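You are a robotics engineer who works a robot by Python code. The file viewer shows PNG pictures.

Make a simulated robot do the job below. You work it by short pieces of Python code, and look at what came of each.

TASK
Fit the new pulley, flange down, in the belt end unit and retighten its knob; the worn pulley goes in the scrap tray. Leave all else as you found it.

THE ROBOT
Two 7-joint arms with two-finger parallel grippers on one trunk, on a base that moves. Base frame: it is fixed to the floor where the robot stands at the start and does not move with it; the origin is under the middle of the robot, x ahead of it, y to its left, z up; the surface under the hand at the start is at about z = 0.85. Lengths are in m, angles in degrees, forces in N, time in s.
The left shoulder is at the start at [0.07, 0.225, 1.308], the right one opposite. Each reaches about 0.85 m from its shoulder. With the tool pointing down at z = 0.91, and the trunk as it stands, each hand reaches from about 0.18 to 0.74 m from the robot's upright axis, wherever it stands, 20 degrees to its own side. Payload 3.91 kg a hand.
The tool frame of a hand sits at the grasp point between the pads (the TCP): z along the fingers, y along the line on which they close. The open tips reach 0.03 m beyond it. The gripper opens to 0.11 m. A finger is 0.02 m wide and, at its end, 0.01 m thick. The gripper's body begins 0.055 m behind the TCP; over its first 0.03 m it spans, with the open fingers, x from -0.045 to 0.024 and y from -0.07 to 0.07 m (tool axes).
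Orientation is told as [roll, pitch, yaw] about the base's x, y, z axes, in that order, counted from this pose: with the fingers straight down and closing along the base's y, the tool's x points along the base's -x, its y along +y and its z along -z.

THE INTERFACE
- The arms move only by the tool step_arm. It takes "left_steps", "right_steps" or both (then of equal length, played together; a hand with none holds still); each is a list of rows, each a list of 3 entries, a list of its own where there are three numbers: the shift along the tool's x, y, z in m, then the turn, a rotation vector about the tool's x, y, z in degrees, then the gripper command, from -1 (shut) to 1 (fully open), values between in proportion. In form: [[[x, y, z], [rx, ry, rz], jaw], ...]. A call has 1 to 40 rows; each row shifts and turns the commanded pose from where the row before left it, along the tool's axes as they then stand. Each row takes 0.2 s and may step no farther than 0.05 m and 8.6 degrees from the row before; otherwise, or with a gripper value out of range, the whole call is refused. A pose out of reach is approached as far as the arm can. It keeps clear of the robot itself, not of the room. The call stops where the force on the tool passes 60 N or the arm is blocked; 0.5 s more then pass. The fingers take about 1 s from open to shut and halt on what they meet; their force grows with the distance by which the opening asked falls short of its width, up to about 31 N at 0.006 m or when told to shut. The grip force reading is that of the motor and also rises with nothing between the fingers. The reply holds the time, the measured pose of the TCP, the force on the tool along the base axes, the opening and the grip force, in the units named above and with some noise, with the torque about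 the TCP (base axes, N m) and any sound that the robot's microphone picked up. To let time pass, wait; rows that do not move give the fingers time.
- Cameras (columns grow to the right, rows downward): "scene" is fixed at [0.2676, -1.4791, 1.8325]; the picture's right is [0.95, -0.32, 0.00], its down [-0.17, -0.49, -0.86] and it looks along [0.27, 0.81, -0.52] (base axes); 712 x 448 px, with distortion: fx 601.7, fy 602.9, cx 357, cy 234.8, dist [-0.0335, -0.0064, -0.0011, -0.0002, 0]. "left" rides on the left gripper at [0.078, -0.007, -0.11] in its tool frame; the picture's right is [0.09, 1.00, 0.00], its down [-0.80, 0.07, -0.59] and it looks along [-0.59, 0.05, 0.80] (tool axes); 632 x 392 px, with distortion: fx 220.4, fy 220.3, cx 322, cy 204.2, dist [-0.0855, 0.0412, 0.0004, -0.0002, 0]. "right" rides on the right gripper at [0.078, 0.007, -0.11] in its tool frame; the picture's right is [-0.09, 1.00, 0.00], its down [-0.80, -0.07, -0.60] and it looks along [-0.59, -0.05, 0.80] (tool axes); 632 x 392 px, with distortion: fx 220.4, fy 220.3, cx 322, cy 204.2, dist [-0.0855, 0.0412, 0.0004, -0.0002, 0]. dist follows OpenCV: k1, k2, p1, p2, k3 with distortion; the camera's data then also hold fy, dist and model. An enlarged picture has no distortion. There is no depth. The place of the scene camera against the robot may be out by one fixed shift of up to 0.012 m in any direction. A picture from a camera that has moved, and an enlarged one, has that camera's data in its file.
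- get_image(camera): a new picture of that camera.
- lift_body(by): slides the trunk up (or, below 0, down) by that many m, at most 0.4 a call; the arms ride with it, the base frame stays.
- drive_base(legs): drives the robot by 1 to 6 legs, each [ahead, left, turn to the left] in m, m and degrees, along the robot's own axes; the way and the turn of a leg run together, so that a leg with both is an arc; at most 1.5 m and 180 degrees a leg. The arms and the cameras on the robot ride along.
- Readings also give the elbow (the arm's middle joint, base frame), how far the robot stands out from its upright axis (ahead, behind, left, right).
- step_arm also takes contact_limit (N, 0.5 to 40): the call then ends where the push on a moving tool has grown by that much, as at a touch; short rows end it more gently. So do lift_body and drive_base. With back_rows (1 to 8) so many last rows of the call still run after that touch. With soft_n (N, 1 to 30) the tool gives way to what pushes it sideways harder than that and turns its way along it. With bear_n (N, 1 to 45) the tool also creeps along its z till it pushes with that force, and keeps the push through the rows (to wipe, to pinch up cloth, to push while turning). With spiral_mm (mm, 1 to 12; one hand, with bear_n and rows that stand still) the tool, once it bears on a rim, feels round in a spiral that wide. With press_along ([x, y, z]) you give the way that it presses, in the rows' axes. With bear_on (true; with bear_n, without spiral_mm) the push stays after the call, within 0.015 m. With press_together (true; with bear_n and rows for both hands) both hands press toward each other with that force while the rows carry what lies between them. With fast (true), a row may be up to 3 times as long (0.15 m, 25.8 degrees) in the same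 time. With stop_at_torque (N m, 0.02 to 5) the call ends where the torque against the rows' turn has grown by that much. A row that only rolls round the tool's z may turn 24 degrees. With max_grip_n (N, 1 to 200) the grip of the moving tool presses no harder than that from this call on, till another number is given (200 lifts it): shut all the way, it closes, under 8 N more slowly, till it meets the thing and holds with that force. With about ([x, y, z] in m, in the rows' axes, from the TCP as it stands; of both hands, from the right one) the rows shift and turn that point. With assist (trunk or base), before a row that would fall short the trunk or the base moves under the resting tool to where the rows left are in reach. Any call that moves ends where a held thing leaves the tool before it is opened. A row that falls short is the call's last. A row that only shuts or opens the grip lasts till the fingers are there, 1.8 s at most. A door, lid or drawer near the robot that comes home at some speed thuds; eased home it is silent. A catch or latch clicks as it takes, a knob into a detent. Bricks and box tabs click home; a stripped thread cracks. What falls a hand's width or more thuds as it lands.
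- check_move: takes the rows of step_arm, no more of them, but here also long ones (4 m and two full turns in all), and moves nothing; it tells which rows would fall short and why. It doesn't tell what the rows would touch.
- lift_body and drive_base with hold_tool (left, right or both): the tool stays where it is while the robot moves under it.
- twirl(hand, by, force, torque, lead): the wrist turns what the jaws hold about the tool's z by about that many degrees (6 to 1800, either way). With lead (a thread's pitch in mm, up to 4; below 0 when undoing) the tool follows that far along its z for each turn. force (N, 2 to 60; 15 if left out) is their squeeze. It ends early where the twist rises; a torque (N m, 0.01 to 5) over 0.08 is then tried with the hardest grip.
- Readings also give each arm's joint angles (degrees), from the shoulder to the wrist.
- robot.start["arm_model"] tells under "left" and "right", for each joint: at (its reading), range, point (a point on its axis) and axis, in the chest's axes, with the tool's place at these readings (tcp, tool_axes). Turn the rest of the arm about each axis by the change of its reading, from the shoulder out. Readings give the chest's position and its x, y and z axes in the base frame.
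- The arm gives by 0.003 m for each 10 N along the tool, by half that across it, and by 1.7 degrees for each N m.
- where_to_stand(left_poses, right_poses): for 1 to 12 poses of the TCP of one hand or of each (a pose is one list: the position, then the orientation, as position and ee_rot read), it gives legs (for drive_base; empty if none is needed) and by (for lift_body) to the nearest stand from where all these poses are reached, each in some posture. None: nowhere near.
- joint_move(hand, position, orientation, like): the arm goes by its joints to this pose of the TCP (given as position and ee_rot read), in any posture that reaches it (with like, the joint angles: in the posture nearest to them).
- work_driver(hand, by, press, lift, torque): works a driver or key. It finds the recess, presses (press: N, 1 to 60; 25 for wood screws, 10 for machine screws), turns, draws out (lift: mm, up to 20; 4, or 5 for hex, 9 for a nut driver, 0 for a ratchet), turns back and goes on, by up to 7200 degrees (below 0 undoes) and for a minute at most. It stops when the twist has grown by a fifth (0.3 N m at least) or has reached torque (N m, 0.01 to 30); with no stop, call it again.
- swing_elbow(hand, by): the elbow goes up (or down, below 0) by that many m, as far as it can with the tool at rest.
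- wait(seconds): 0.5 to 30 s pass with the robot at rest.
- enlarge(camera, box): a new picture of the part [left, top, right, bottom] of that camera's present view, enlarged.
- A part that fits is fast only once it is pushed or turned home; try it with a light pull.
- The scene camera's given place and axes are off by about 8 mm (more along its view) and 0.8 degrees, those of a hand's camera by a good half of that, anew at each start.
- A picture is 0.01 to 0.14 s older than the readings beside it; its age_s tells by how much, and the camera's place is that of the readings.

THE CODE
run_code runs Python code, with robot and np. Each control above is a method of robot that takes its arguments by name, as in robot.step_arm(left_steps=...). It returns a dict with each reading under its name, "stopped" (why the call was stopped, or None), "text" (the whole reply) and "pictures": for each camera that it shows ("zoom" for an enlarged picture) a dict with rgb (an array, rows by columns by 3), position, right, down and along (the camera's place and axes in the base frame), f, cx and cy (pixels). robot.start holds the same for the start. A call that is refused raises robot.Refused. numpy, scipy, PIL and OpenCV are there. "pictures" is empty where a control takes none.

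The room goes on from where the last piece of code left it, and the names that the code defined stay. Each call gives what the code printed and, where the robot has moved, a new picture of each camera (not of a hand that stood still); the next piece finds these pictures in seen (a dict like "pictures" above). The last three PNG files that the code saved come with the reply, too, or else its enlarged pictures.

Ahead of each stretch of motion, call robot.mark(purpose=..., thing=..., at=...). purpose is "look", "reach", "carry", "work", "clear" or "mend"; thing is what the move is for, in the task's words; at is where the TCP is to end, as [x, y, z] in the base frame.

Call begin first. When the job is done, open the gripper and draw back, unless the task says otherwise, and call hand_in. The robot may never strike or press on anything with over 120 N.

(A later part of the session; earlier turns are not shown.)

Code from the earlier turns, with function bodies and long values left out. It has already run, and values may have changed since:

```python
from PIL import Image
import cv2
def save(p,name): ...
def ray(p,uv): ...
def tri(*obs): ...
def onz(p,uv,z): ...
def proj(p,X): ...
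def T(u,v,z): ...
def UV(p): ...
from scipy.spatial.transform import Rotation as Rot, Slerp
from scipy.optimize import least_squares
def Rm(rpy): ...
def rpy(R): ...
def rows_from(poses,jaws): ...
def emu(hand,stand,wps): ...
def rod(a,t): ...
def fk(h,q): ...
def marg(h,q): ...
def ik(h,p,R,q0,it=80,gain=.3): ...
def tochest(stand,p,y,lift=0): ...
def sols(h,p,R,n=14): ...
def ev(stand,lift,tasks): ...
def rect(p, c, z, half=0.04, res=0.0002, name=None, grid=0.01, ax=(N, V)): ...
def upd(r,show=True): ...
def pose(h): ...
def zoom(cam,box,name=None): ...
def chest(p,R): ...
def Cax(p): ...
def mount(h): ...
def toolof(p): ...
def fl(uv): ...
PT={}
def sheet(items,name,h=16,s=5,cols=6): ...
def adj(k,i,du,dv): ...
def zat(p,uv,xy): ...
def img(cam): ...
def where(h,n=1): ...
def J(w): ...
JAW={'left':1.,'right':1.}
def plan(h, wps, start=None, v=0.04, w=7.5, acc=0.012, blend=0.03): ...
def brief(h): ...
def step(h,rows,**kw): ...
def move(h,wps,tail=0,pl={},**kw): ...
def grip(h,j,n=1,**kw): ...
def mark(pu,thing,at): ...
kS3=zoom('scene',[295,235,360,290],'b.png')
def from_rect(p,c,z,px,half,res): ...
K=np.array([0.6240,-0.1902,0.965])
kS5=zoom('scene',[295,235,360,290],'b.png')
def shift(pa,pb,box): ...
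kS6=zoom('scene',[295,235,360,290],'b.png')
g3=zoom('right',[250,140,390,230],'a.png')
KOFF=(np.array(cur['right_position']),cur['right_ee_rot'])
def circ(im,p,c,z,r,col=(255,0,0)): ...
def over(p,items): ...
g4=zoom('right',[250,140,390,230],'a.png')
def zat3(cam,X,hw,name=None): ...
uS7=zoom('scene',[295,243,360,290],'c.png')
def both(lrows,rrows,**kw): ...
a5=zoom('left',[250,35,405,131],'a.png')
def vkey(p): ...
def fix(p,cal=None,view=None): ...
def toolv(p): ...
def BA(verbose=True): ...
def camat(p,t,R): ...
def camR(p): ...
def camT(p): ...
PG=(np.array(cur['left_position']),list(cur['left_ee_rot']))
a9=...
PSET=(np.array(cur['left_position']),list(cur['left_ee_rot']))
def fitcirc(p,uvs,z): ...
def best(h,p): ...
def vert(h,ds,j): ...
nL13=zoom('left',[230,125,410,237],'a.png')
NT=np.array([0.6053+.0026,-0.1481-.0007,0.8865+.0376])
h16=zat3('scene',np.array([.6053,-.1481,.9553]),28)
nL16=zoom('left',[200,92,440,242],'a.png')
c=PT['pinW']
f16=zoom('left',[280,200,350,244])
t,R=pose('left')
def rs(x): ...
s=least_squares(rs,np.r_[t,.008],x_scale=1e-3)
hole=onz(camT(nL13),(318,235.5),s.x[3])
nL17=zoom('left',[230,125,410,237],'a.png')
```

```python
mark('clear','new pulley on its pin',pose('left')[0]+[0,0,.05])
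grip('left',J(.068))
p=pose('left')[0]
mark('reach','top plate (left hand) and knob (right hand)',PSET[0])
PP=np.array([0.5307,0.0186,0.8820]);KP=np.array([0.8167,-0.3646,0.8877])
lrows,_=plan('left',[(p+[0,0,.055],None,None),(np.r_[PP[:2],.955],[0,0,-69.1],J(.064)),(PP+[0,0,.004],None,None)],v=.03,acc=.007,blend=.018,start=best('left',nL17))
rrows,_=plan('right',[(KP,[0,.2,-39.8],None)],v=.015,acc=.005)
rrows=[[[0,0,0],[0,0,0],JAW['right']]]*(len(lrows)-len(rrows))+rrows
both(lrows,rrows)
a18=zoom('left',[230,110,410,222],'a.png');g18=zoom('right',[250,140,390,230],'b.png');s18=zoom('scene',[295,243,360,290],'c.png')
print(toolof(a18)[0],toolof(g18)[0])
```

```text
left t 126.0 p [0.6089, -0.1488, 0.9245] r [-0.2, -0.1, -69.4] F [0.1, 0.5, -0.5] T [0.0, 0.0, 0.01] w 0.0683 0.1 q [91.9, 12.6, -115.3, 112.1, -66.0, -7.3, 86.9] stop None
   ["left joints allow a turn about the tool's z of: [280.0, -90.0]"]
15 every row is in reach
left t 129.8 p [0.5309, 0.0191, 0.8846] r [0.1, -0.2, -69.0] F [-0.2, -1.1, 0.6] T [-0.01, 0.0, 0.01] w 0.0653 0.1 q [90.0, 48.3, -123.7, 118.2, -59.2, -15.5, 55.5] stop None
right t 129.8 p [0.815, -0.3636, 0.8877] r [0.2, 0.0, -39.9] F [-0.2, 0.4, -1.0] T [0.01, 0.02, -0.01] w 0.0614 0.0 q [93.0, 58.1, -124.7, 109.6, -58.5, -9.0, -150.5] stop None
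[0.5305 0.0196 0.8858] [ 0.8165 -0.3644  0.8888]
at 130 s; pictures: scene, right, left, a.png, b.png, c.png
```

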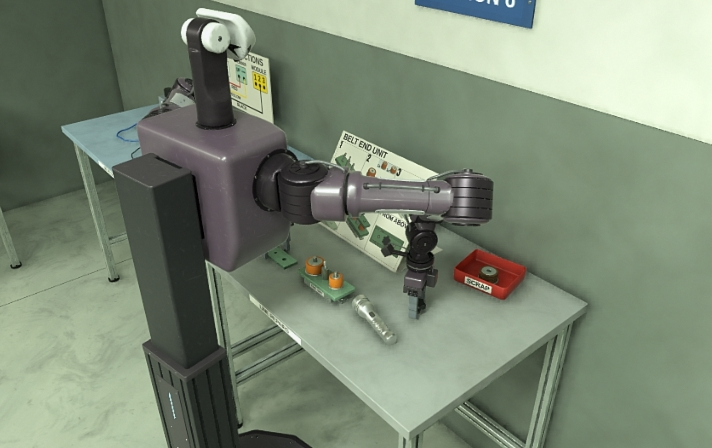

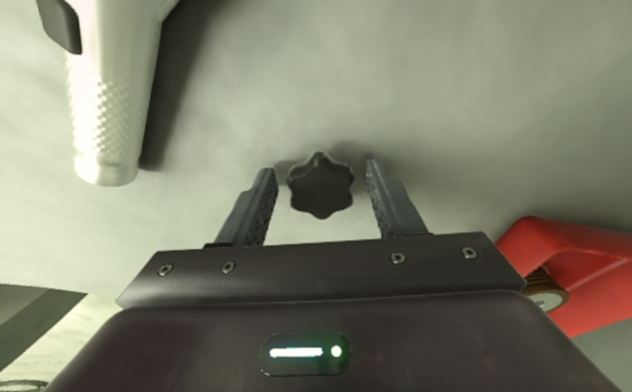

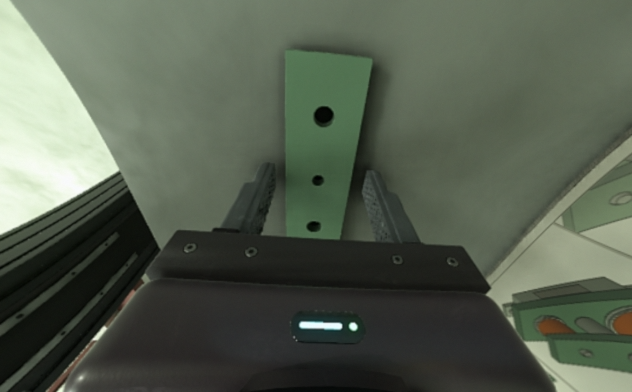

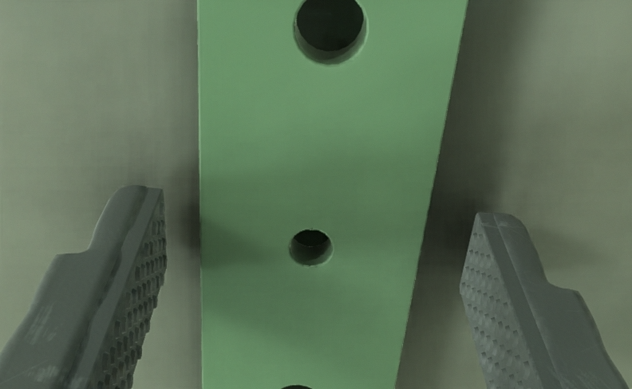

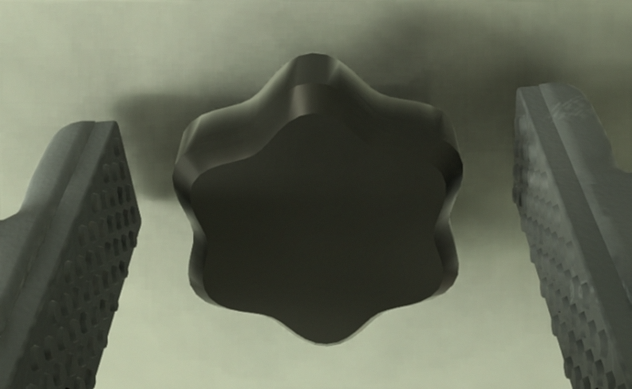

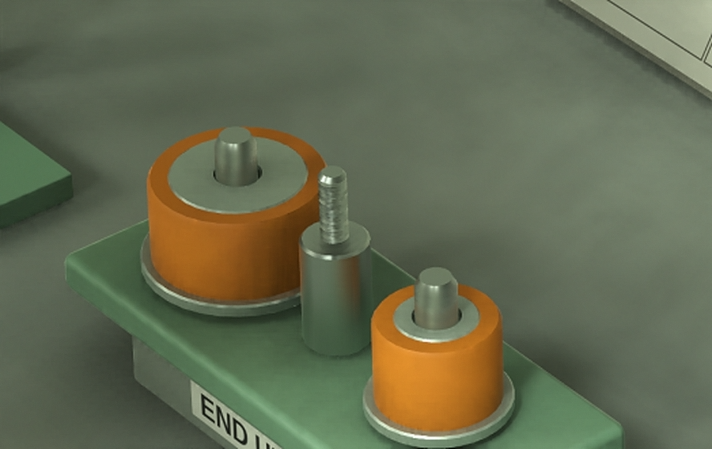

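```python
zt=PG[0][2]-.927
ref=[onz(camT(a9),uv,zt) for uv in [(339,32),(318,256.5)]]
def rs(d): return np.r_[np.concatenate([proj(camT(a18),X+d)-uv for X,uv in zip(ref,[(331,28),(311,247)])]),(d[2]-.003)/.0005]
dL=least_squares(rs,np.zeros(3),x_scale=1e-3).x;print(ref,dL)
sh=shift(g4,g18,(200,60,430,350))[0];print(sh)
dR=onz(camT(g18),np.array([318,232])+sh,.007)-onz(camT(g4),(318,232),.007);print(dR)
assert np.abs(dL).max()<.0042 and np.abs(dR).max()<.002
dL[2]=min(dL[2],.003)
both([[list(map(float,dL)),[0,0,0],J(.06)],[[0,0,0],[0,0,0],-1.]],[[list(map(float,dR)),[0,0,0],J(.056)],[[0,0,0],[0,0,0],-1.]])
a19=zoom('left',[230,110,410,222],'a.png');g19=zoom('right',[250,140,390,230],'b.png')
print(shift(a9,a19,(285,225,350,290)),shift(a9,a19,(295,15,385,85)),shift(g4,g19,(200,60,430,350)))
```

```text
[array([ 0.0455, -0.0002,  0.0222]), array([-0.0001, -0.0001,  0.0222])] [-0.0002 -0.0014  0.0035]
[2.3697 1.5007]
[-0.0003  0.0003  0.    ]
2 every row is in reach
left t 131.2 p [0.5304, 0.0181, 0.8827] r [0.0, -0.2, -69.0] F [-0.1, 0.6, -0.4] T [0.04, 0.02, 0.01] w 0.0476 31.0 q [89.4, 48.0, -123.8, 117.7, -58.9, -15.7, 55.4] stop None
right t 131.2 p [0.8172, -0.3647, 0.8886] r [0.0, 0.5, -39.8] F [-1.2, 0.5, 1.6] T [0.03, -0.02, 0.02] w 0.0432 30.6 q [93.0, 58.1, -124.6, 109.3, -58.6, -8.5, -150.7] stop None
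(array([ 0.3392, -3.5475]), 0.9982816999210276) (array([ 0.5572, -4.153 ]), 0.9995107623587943) (array([ 1.7506, -1.8867]), 0.9959902222103275)
at 131 s; pictures: scene, right, left, a.png, b.png
```

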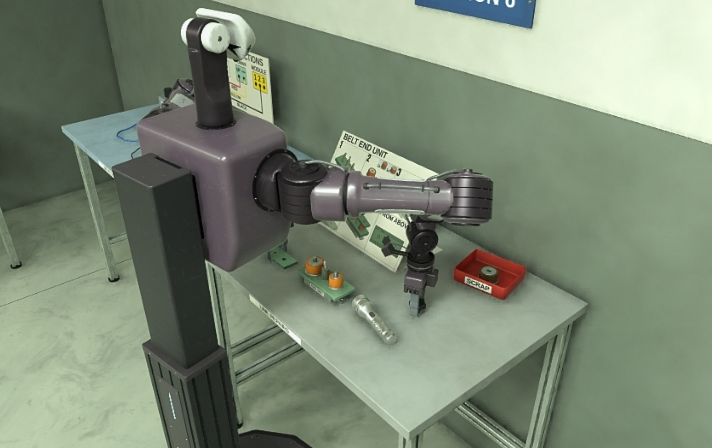

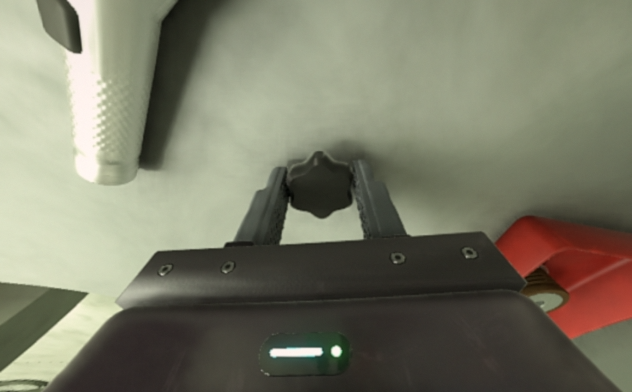

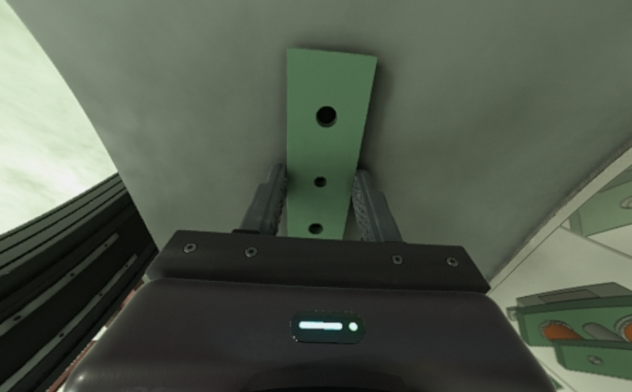

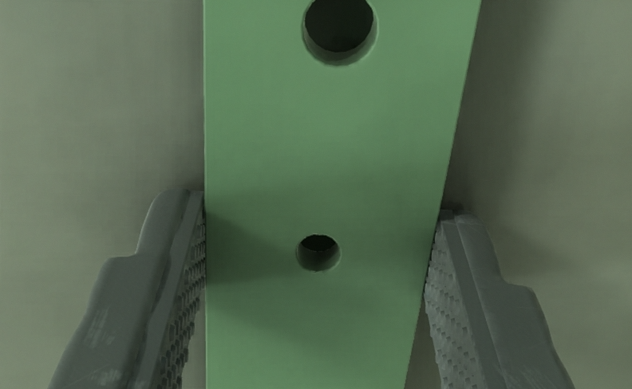

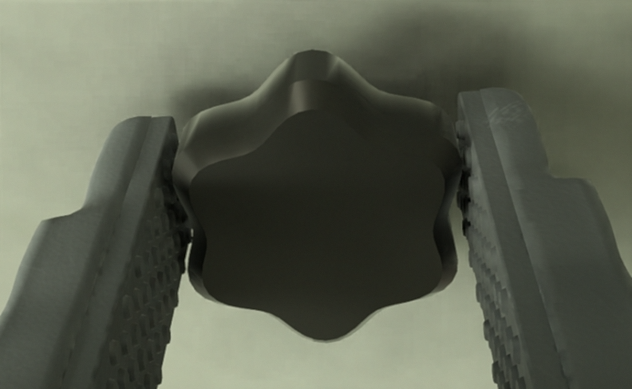

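```python
PT2=np.array([0.6240,-0.1911,0.9494])
mark('carry','top plate back onto the pins',PT2)
p=pose('left')[0]
lrows,_=plan('left',[(p+[0,0,.11],None,None),(np.r_[PT2[:2],1.0],[-.05,0,-69.05],None),(np.r_[PT2[:2],.978],None,None)],v=.03,acc=.006,blend=.018,start=best('left',a19))
lrows+=[[[0,0,0],[0,0,0],-1.]]
rrows,_=plan('right',[(pose('right')[0]+[0,0,.10],None,None)],v=.015,acc=.005)
both(lrows,rrows)
a20=zoom('left',[200,20,440,170],'a.png');s20=zoom('scene',[295,235,360,290],'c.png');b20=zoom('left',[230,110,410,222],'b.png')
print(toolof(a20)[0],rpy(toolof(a20)[1]))
```

```text
18 every row is in reach
left t 135.6 p [0.6237, -0.1942, 0.9768] r [0.0, -0.1, -69.0] F [1.0, 0.3, -1.5] T [-0.02, 0.0, -0.03] w 0.0476 30.8 q [100.4, 4.5, -111.4, 112.5, -67.1, 1.8, 96.3] stop None
right t 135.6 p [0.8166, -0.3649, 0.9885] r [0.0, 0.5, -39.8] F [-0.2, 0.1, -0.8] T [0.02, 0.0, 0.01] w 0.0432 31.5 q [106.4, 63.4, -120.2, 118.6, -72.8, -0.8, -145.9] stop None
[ 0.6221 -0.1928  0.9776] [  0.032   -0.1942 -68.9181]
at 136 s; pictures: scene, right, left, a.png, c.png, b.png
```

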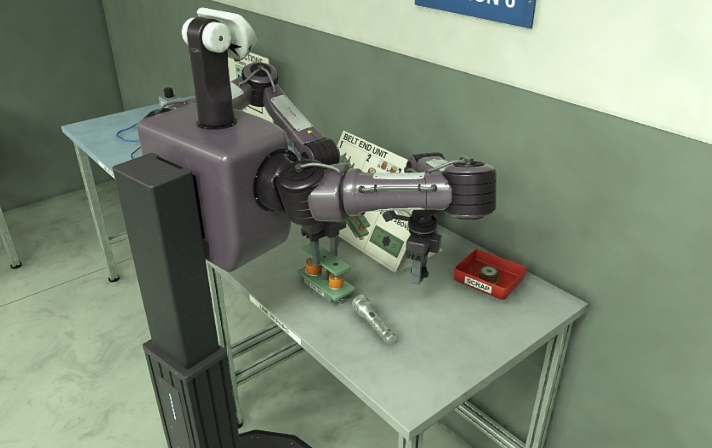

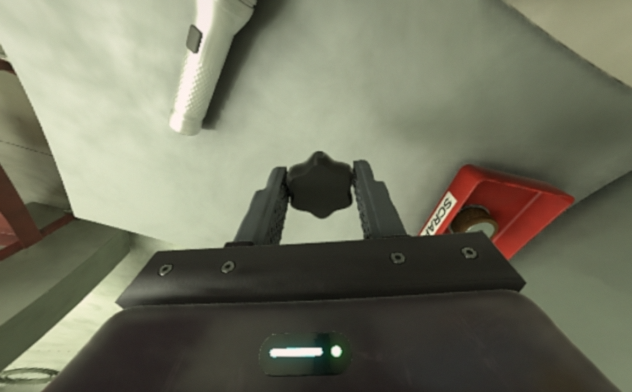

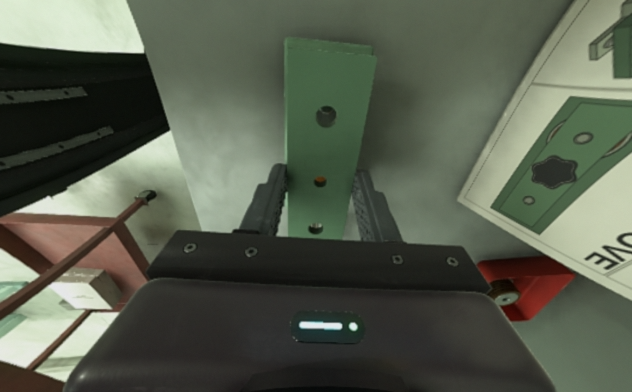

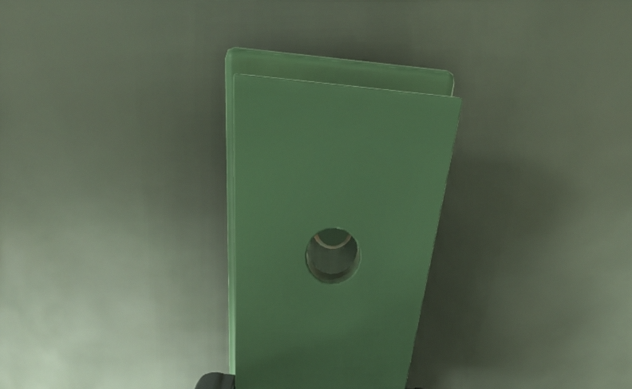

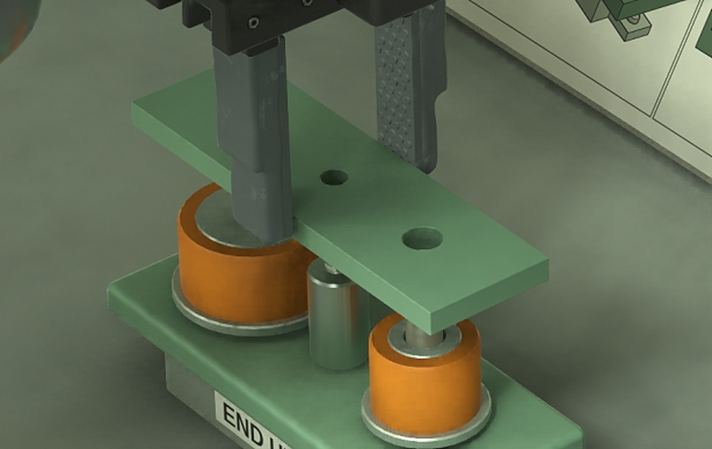

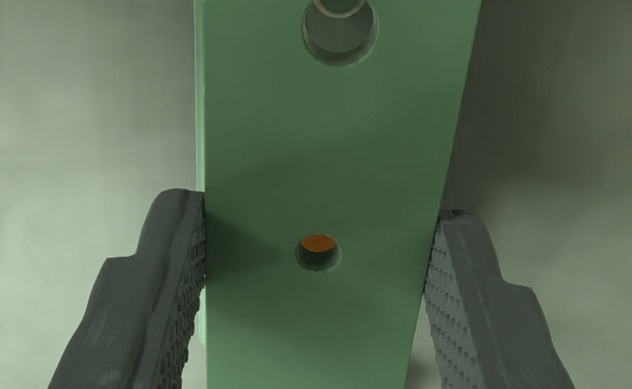

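```python
c20=zoom('left',[430,130,600,235]);d20=zoom('left',[250,20,405,116]);h20=zoom('scene',[295,235,360,290])
dd=np.array([-.001,-.0022,.028])
BC=[onz(fix(a5),uv,.8835) for uv in [(174,35),(467,68.5)]]
items=[(k,h20,proj(fix(h20),PT[k]+dd).round(0)) for k in 'ACD']+[(k,c20,proj(camR(c20),PT[k]).round(0)) for k in ('c1','c6')]+[('b',a5,(174,35)),('b',a5,(467,68.5))]+[('b',d20,proj(camR(d20),b).round(0)) for b in BC]+[(k,d20,proj(camR(d20),PT[k]+dd).round(0)) for k in 'AB']+[(k,kS3,proj(fix(kS3),PT[k]).round(0)) for k in 'ACD']
print([(k,np.array(uv)) for k,p,uv in items]);sheet(items,'a.png',h=16,s=6,cols=5)
```

```text
[('A', array([130., 103.])), ('C', array([547., 257.])), ('D', array([429., 313.])), ('c1', array([142., 248.])), ('c6', array([393., 256.])), ('b', array([174,  35])), ('b', array([467. ,  68.5])), ('b', array([166.,  56.])), ('b', array([496.,  92.])), ('A', array([157.,  95.])), ('B', array([514., 133.])), ('A', array([136., 170.])), ('C', array([549., 326.])), ('D', array([432., 383.]))]
at 136 s; pictures: a.png
```

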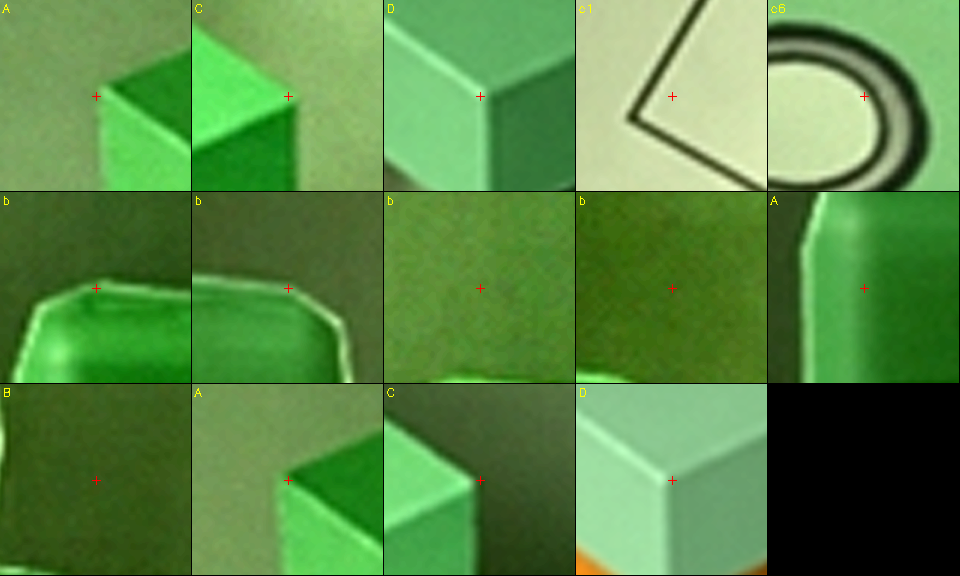

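```python
def conv(pa,uv,pb):
    return ((uv[0]-pa['cx'])/pa['f']*pb['f']+pb['cx'],(uv[1]-pa['cy'])/pa['f']*pb['f']+pb['cy'])
pk=[np.round(conv(a20,uv,d20)) for uv in [(233,48),(446,70),(233,74),(462,98)]];print(pk)
sheet([('',d20,uv) for uv in pk],'a.png',h=16,s=6,cols=4)
```

```text
[array([159.,  73.]), array([486., 107.]), array([159., 113.]), array([511., 150.])]
at 136 s; pictures: a.png
```

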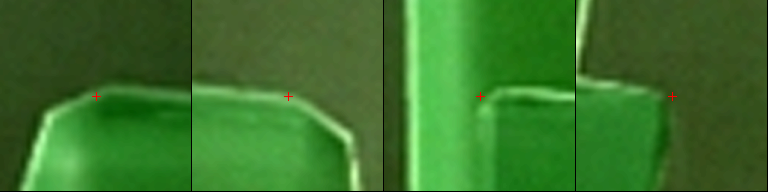

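```python
cen=np.r_[PT['stud'][:2],.927];HW=np.r_[PT['pinW'][:2],.927]
t,R=pose('left');t2,R2_=toolof(d20)
def rs(x):
    tt=x[:3];RR=Rot.from_rotvec(x[3:6]).as_matrix()@R;Q=Rot.from_rotvec(x[9:12]).as_matrix();pl=lambda X:cen+x[6:9]+Q@(X-cen)
    o=[(tt-(t+t2)/2)/.0008,x[3:6]/np.radians(.1),x[9:11]/np.radians(.3)]
    for p,X,uv,sg in [(c20,PT['c1'],(134.8,251.8),1.5),(c20,PT['c6'],(382.8,260.4),1.5),(d20,BC[0],(162,71.7),1.5),(d20,BC[1],(486,107),1.5),(d20,pl(PT['A']),(159,111.8),1),(d20,pl(PT['B']),(510.5,149.2),1),(b20,pl(cen),(318.3,253),2),(b20,pl(HW),(339.6,28),2)]:
        o.append((proj(camat(p,tt,RR),X)-uv)/sg)
    for k,uv in [('A',(132.7,101.3)),('C',(549.5,257.7)),('D',(431.2,312.7))]: o.append((proj(fix(h20),pl(PT[k]))-uv)/.7)
    return np.concatenate(o)
s=least_squares(rs,np.r_[t,0,0,0,0,0,.028,0,0,0],x_scale=1e-3);x=s.x
print(x[:3],np.degrees(x[3:6]),x[6:9],UV(x[6:9]),np.degrees(x[9:]),np.degrees(UV(x[9:])));print(s.fun.round(1))
```

```text
[ 0.6238 -0.1917  0.9775] [ 0.0638  0.0064 -0.0348] [ 0.     -0.0013  0.0275] [-0.0004 -0.0012  0.0275] [0.1168 0.2165 0.0349] [0.1869 0.16   0.0349]
[ 1.2  2.2  0.4  0.6  0.1 -0.3  0.4  0.7  0.5  0.1 -0.4  0.  -0.5 -0.4
  0.7 -0.4  0.3  0.3  0.1 -0.1 -0.4  0.2 -0.2 -0.2 -0.4  0.2 -0.4 -0.5
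  0.2  0.3]
at 136 s; pictures: none, as the robot has not moved
```

```python
def wrows(h,ds,j):
    R=pose(h)[1];return [[list(map(float,R.T@np.array(d))),[0,0,0],j] for d in ds]
ds=[[0,.0013,-.0015],[0,0,-.002],[0,0,-.002],[0,0,-.002]]+[[0,0,-.003]]*7+[[0,0,-.002]]*3
r=step('left',wrows('left',ds,-1.),contact_limit=8)
s21=zoom('scene',[295,243,360,290],'b.png');a21=zoom('left',[230,110,410,222],'a.png')
print(shift(uS7,s21,(400,280,600,410)))
```

```text
left t 138.8 p [0.6238, -0.1905, 0.9507] r [0.0, -0.2, -68.9] F [0.8, -1.2, -0.9] T [-0.03, -0.04, -0.01] w 0.0476 30.9 q [97.2, 3.8, -114.2, 110.3, -65.2, -1.5, 94.6] stop stopped in row 14 (left hand): the force on the tool changed by as much as was asked; the commanded pose now lies on the row's line, as far along as the tool got
   ["left joints allow a turn about the tool's z of: [220.0, -80.0]", "stopped in row 14 (left hand): the force on the tool changed by as much as was asked; the commanded pose now lies on the row's line, as far along as the tool got"]
(array([-0.2036, -0.4055]), 0.9908224311187631)
at 139 s; pictures: scene, left, b.png, a.png
```

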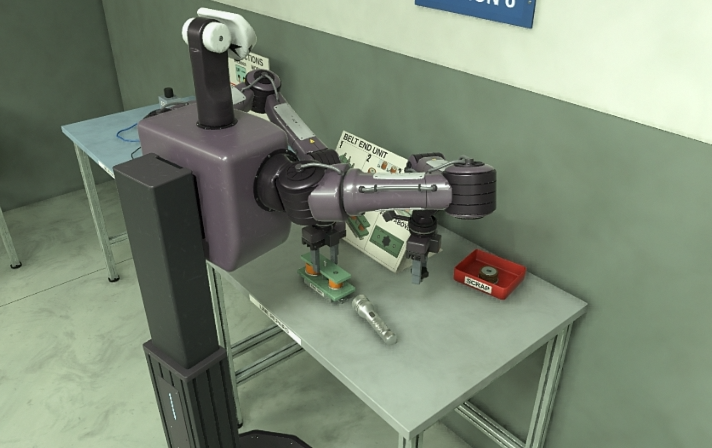

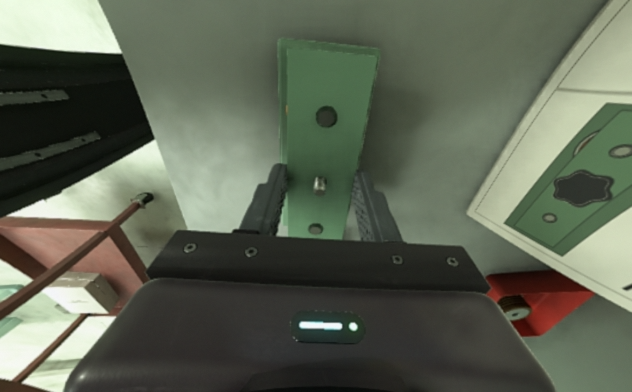

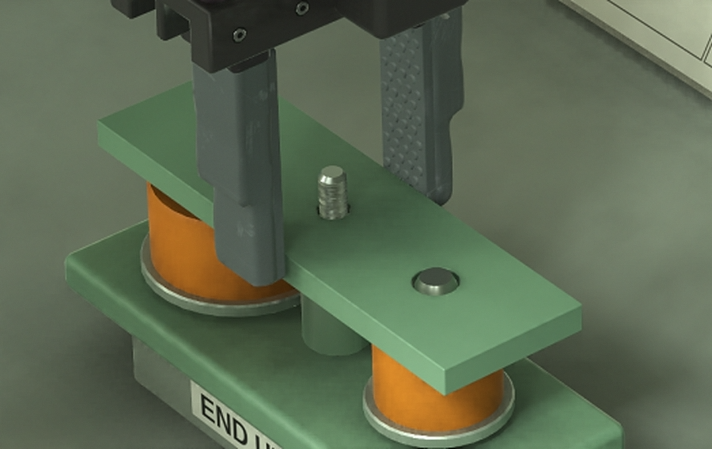

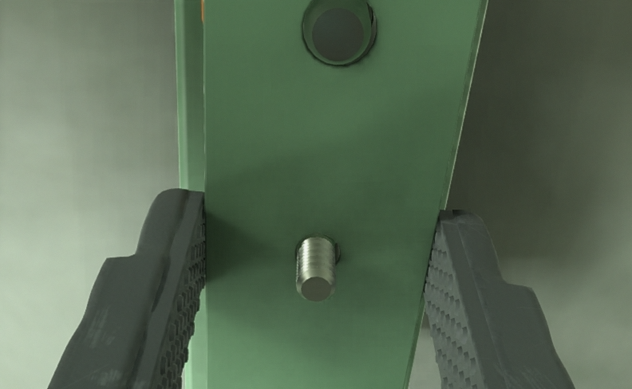

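```python
PARK=T(.53,-.11,1.06)
mark('clear','top plate on the pins',PARK)
grip('left',J(.068))
p=pose('left')[0]
lrows,lp=plan('left',[(p+[0,0,.06],None,None),(PARK,[0,0,-50],1.)],v=.035,acc=.008,blend=.02)
KT=np.array([0.6238,-0.1903,0.9700])
rrows,rp=plan('right',[(T(.57,-.52,1.015),[0,0,-12],None),(np.r_[KT[:2],1.015],[0,0,15],None),(np.r_[KT[:2],.986],None,None)],v=.03,acc=.006,blend=.018,start=(np.array([.8167,-.3648,.9885]),pose('right')[1]))
rrows=[[[0,0,0],[0,0,0],-1.]]*6+rrows+[[[0,0,0],[0,0,0],-1.]];rp=[rp[0]]*6+rp
print(min(np.linalg.norm(a[0]-b[0]) for a,b in zip(lp+[lp[-1]]*20,rp)))
mark('carry','knob onto its stud',KT)
both(lrows,rrows)
s22=zoom('scene',[295,235,360,290],'c.png');g22=zoom('right',[250,140,390,230],'a.png');u22=zoom('right',[195,85,445,215],'b.png')
print(toolof(g22)[0],rpy(toolof(g22)[1]))
```

```text
left t 139.8 p [0.6222, -0.1912, 0.9493] r [0.0, -0.1, -68.9] F [-0.4, -0.5, 0.6] T [-0.02, 0.01, 0.0] w 0.0678 0.1 q [97.1, 3.8, -114.3, 110.3, -65.2, -1.5, 94.5] stop None
   ["left joints allow a turn about the tool's z of: [220.0, -80.0]"]
0.2607090530223255
22 every row is in reach
left t 145.3 p [0.5357, 0.0878, 1.0601] r [0.0, 0.0, -50.3] F [-0.6, 0.8, 0.5] T [-0.05, -0.04, 0.01] w 0.1076 0.0 q [121.7, 59.5, -122.6, 124.6, -77.5, 9.8, 70.4] stop None
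right t 145.3 p [0.6249, -0.1897, 0.9847] r [-0.1, -0.4, 15.0] F [0.1, -0.5, -0.6] T [-0.03, -0.01, -0.03] w 0.0432 31.1 q [103.3, 15.7, -113.9, 121.7, -66.5, 0.0, -150.5] stop None
[ 0.6241 -0.1892  0.9854] [-0.0775 -0.5882 15.0499]
at 145 s; pictures: scene, right, left, c.png, a.png, b.png
```

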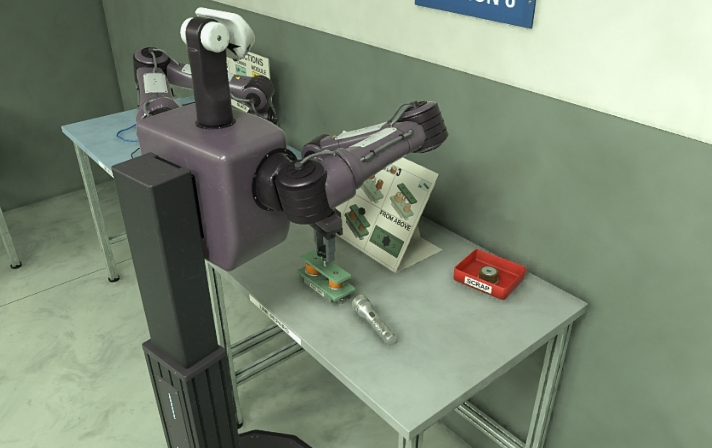

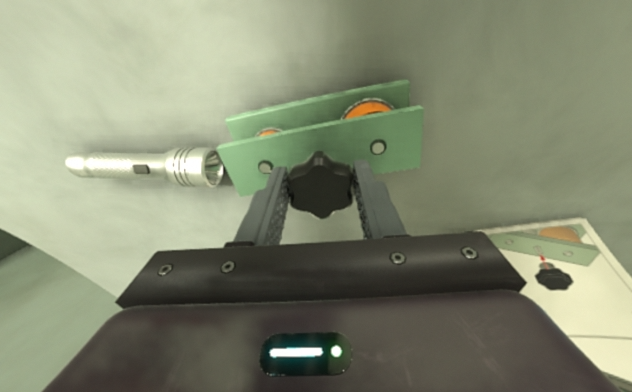

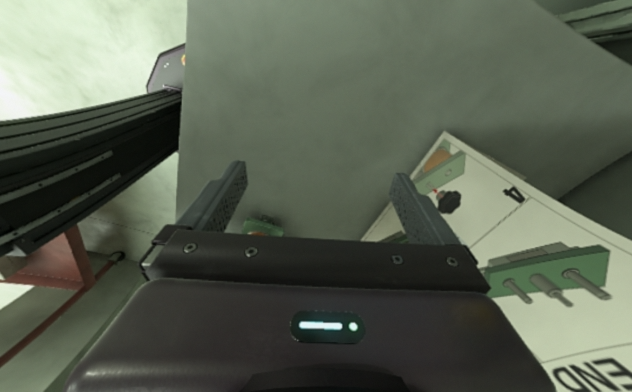

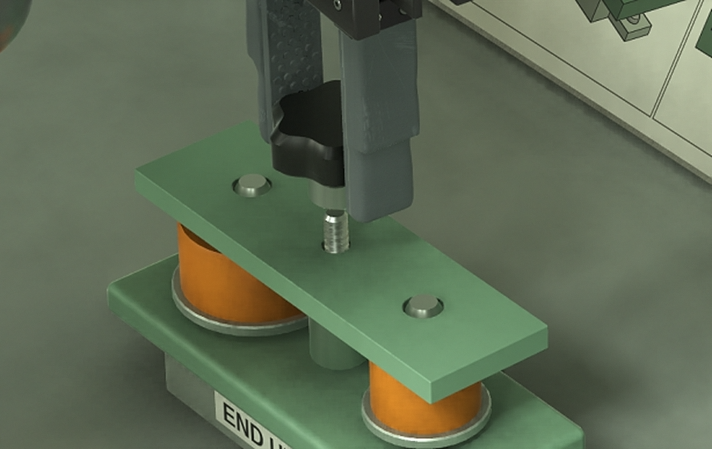

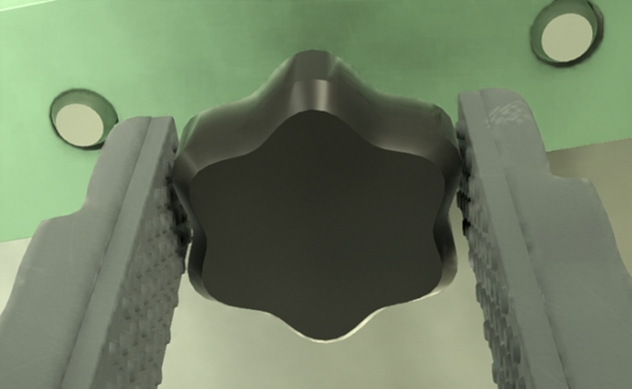

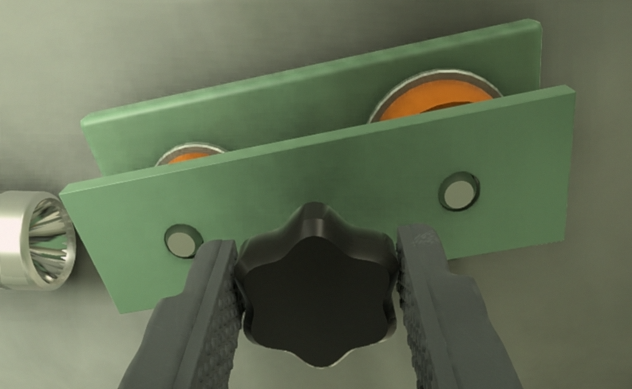

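```python
def solve_t(p,obs,R,t0):
    s=least_squares(lambda t:np.concatenate([proj(camat(p,t,R),PT[k])-uv for k,uv in obs]),t0,x_scale=1e-3);return s.x,s.fun.round(1)
def avgR(a,b): return Rot.from_matrix([a,b]).mean().as_matrix()
Ra=avgR(Rm(KOFF[1]),toolof(g3)[1]);ta,e=solve_t(g3,[('pinW',(576,119)),('pinO',(56,103))],Ra,KOFF[0]);print(ta,rpy(Ra),e)
Rb_=avgR(pose('right')[1],toolof(g22)[1]);tb,e=solve_t(g22,[('pinW',(567,37.5)),('pinO',(79,125))],Rb_,pose('right')[0]);print(tb,rpy(Rb_),e)
hub=Ra.T@(np.r_[PT['stud'][:2],ta[2]-.0377]-ta);print('hub in tool',hub)
print(shift(g3,g22,(250,40,380,130)),shift(g3,g22,(230,300,410,355)))
off=tb+Rb_@hub-PT['stud'];print('hub-stud',off)
c=tb+Rb_@hub
Image.fromarray(np.hstack([over(s22,[(c,c[2],.0095)])[60:280,230:450],over(kS6,[(PT['stud'],ta[2]-.0377,.0095)])[60:280,230:450]])).resize((1320,660),Image.BICUBIC).save('a.png')
```

```text
[ 0.6236 -0.19    0.975 ] [ 0.2615 -0.1588 27.94  ] [ 0.  -0.7 -0.   0.7]
[ 0.624  -0.1892  0.985 ] [-0.0887 -0.4941 15.025 ] [-0.1 -0.3  0.1  0.3]
hub in tool [ 0.0003 -0.0005  0.0377]
(array([-0.402 ,  0.1557]), 0.9285566437991497) (array([-0.0795, -2.2194]), 0.9938902021879387)
hub-stud [0.0006 0.0006 0.0067]
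at 145 s; pictures: a.png
```

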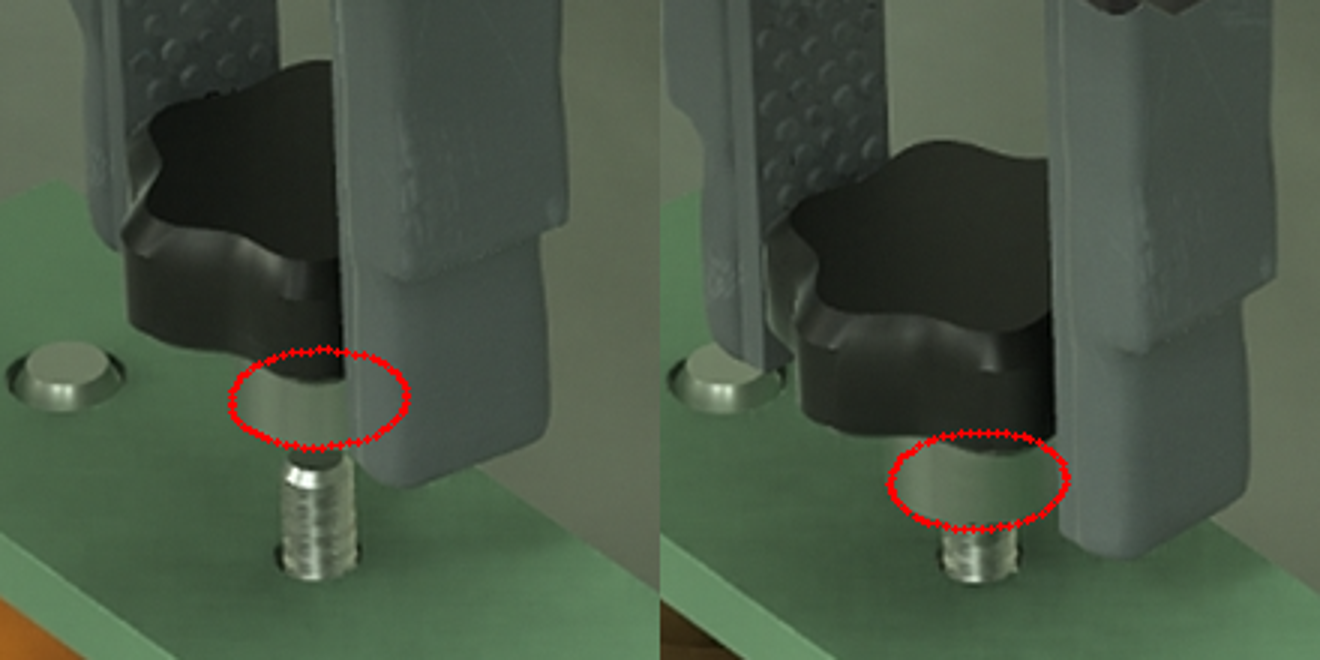

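```python
Rt=Rm([0.1,-0.05,15])
poses=[(tb,Rb_)]+[(np.array([.6237,-.1901,z]),Rt) for z in np.arange(.983,.9655,-.002)]
r=step('right',rows_from(poses,[-1.]*20),contact_limit=5)
s23=zoom('scene',[295,235,360,290],'c.png');g23=zoom('right',[250,140,390,230],'a.png');print(toolof(g23)[0])
```

```text
right t 147.5 p [0.623, -0.1905, 0.9716] r [-0.2, 0.2, 15.1] F [-0.5, -1.1, -0.7] T [0.01, 0.04, 0.06] w 0.0432 31.3 q [101.5, 15.5, -115.3, 120.6, -65.3, -1.4, -151.5] stop stopped in row 9 (right hand): the force on the tool changed by as much as was asked; the commanded pose now lies on the row's line, as far along as the tool got
   ["right joints allow a turn about the tool's z of: [330.0, -20.0]", "stopped in row 9 (right hand): the force on the tool changed by as much as was asked; the commanded pose now lies on the row's line, as far along as the tool got"]
[ 0.6225 -0.1906  0.972 ]
at 147 s; pictures: scene, right, c.png, a.png
```

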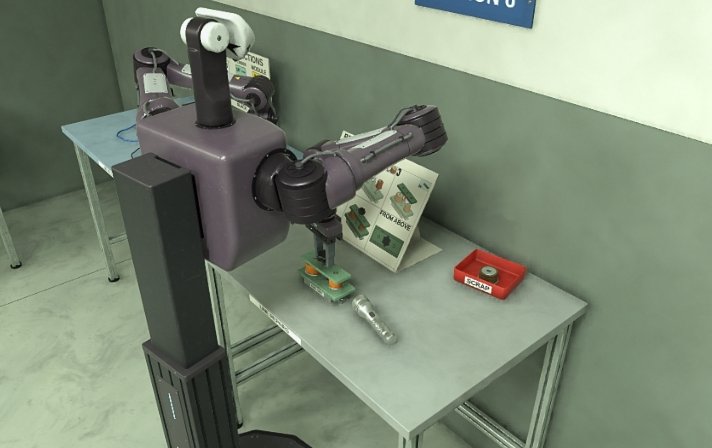

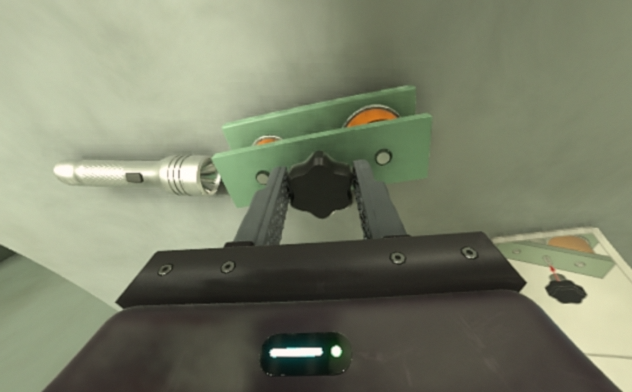

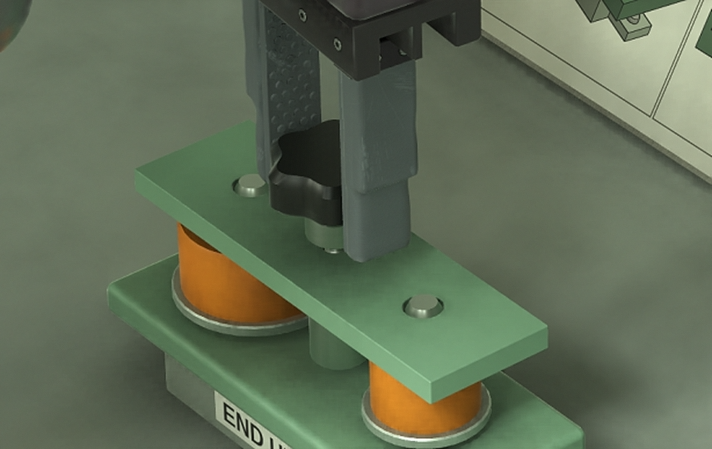

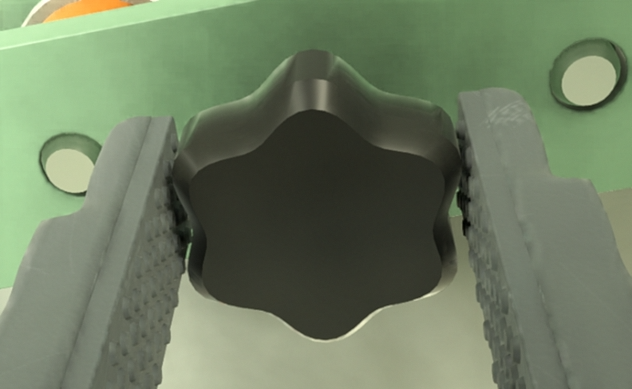

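```python
mark('work','knob of the belt end unit (tighten)',[.6237,-.1902,.9645])
rows=[[[0,0,0],[0,0,a],-1.] for a in [4,10,16]+[20]*12+[16,10,4]]
print(robot.check_move(right_steps=rows)['text'])
r=step('right',rows,bear_n=3,stop_at_torque=0.35)
s24=zoom('scene',[295,235,360,290],'c.png');g24=zoom('right',[250,140,390,230],'a.png');print(toolof(g24)[0])
```

```text
every row is in reach
right t 151.4 p [0.6226, -0.1915, 0.9713] r [0.0, 0.2, 74.9] F [-0.2, -3.5, 4.7] T [-0.08, 0.01, 0.04] w 0.0432 31.2 q [81.8, 20.7, -96.8, 117.7, -85.1, -11.4, 143.2] stop None
   ["right joints allow a turn about the tool's z of: [30.0, -330.0]"]
[ 0.624  -0.192   0.9708]
at 151 s; pictures: scene, right, c.png, a.png
```

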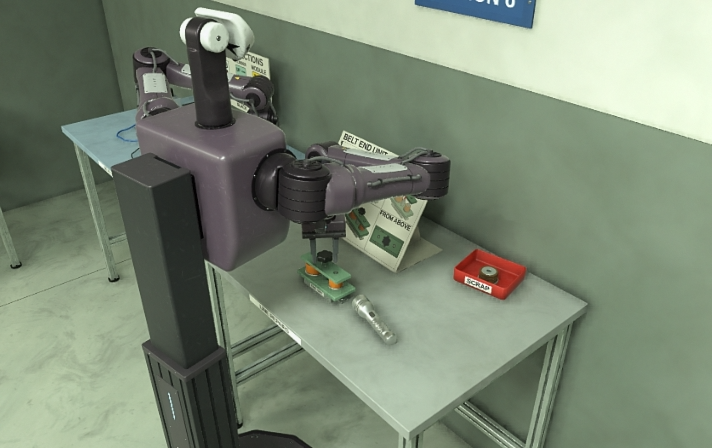

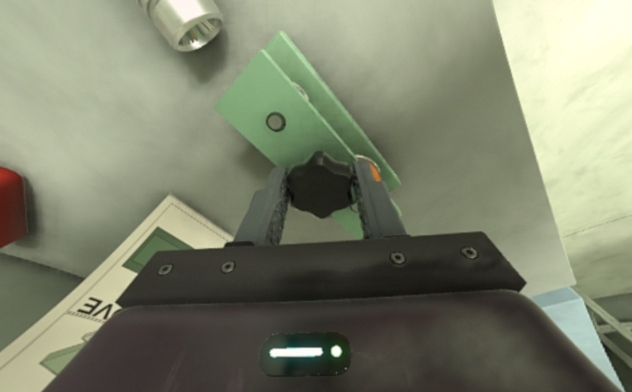

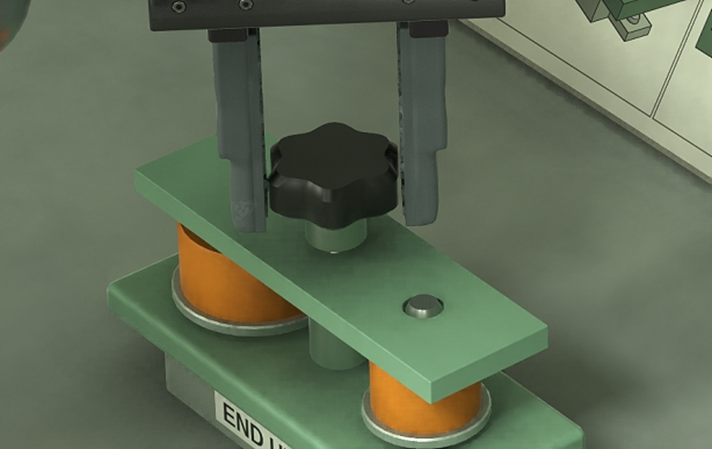

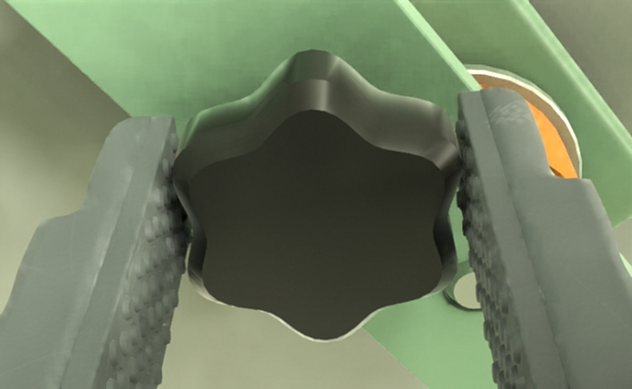

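```python
print(shift(s23,s24,(300,225,340,256)))
r=upd(robot.twirl(hand='right',by=1620,force=15,torque=0.7,lead=1.25))
s25=zoom('scene',[295,235,360,290],'c.png');g25=zoom('right',[250,140,390,230],'a.png')
print(shift(kS3,s25,(300,240,375,270)))
```

```text
(array([0.1927, 1.8059]), 0.8700585826430796)
time_s: 212.1
left_position: [0.5365, 0.086, 1.0614]
left_ee_rot: [0.0, 0.0, -50.3]
left_contact_force: [-1.0, 0.4, 0.9]
left_mean force: [-0.08, -0.3, 0.13]
left_torque: [0.02, 0.01, 0.01]
left_grip_width: 0.1076
left_grasp_force: 0.1
left_joint angles: [121.7, 59.6, -122.6, 124.6, -77.5, 9.8, 70.3]
left_elbow: [0.2706, 0.1849, 1.3838]
right_position: [0.6226, -0.1906, 0.965]
right_ee_rot: [-0.1, -0.4, 178.5]
right_contact_force: [0.8, 0.3, 0.0]
right_mean force: [-0.16, -0.52, -0.48]
right_torque: [-0.01, -0.02, -0.02]
right_grip_width: 0.066
right_grasp_force: 0.0
right_joint angles: [83.5, 20.7, -99.3, 117.9, -82.3, -10.9, 39.6]
right_elbow: [0.7925, -0.4173, 1.2706]
trunk travel left (down, up): [-0.801, 0.139]
robot x, y, heading: [0.3329, -0.3289, 31.1]
stands out: [0.462, 0.265, 0.552, 0.373]
chest position: [0.3344, -0.3286, 1.3065]
chest axes: [[0.8558, 0.5173, -0.0037], [-0.5174, 0.8558, -0.0011], [0.0026, 0.0029, 1.0]]
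fingers rolled: 1209.0
strokes: 9
stopped: the twist at the wrist rose to the torque asked for
(array([6.2399, 0.7404]), 0.5723794030931079)
at 212 s; pictures: scene, right, c.png, a.png
```

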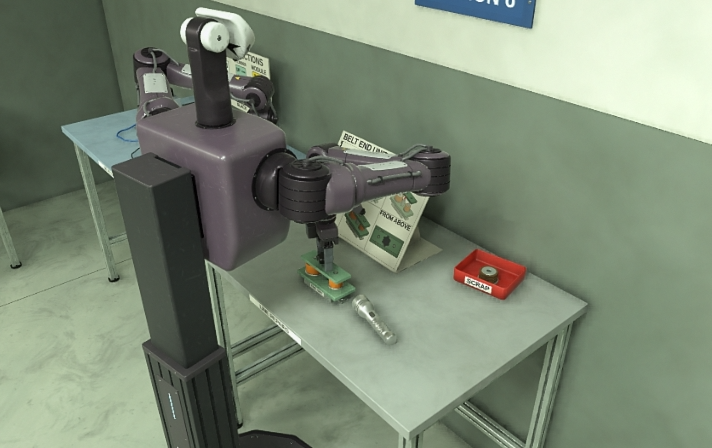

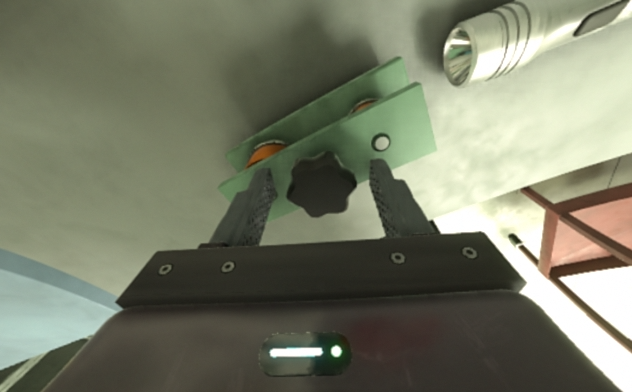

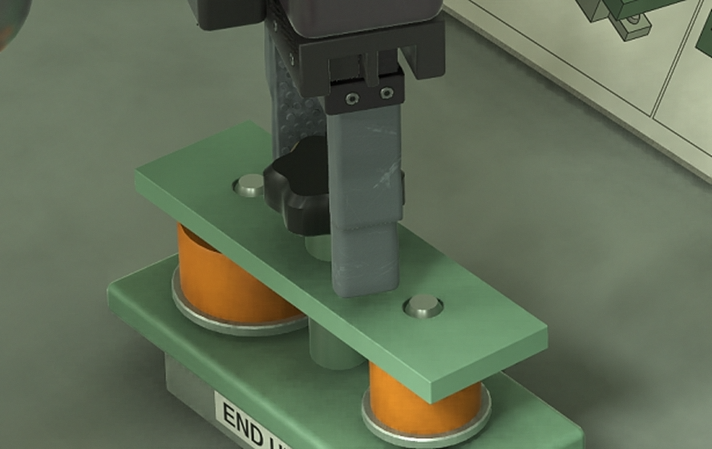

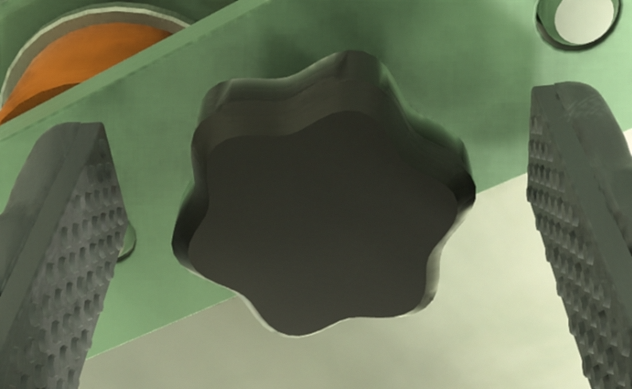

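```python
cr=lambda p:p['rgb'][200:290,290:380].astype(np.uint8)
im=np.hstack([cr(kS3),cr(s25),cr(kS5)]);Image.fromarray(cv2.normalize(im,None,0,255,cv2.NORM_MINMAX)).resize((1350,450),Image.BICUBIC).save('a.png')
print(shift(kS3,s25,(298,240,328,270)))
rect(camR(g25),K,.9583,half=.035,res=.00015,name='b.png');
```

```text
(array([-1.2515, -0.3592]), 0.9800237527974865)
at 212 s; pictures: a.png, b.png
```

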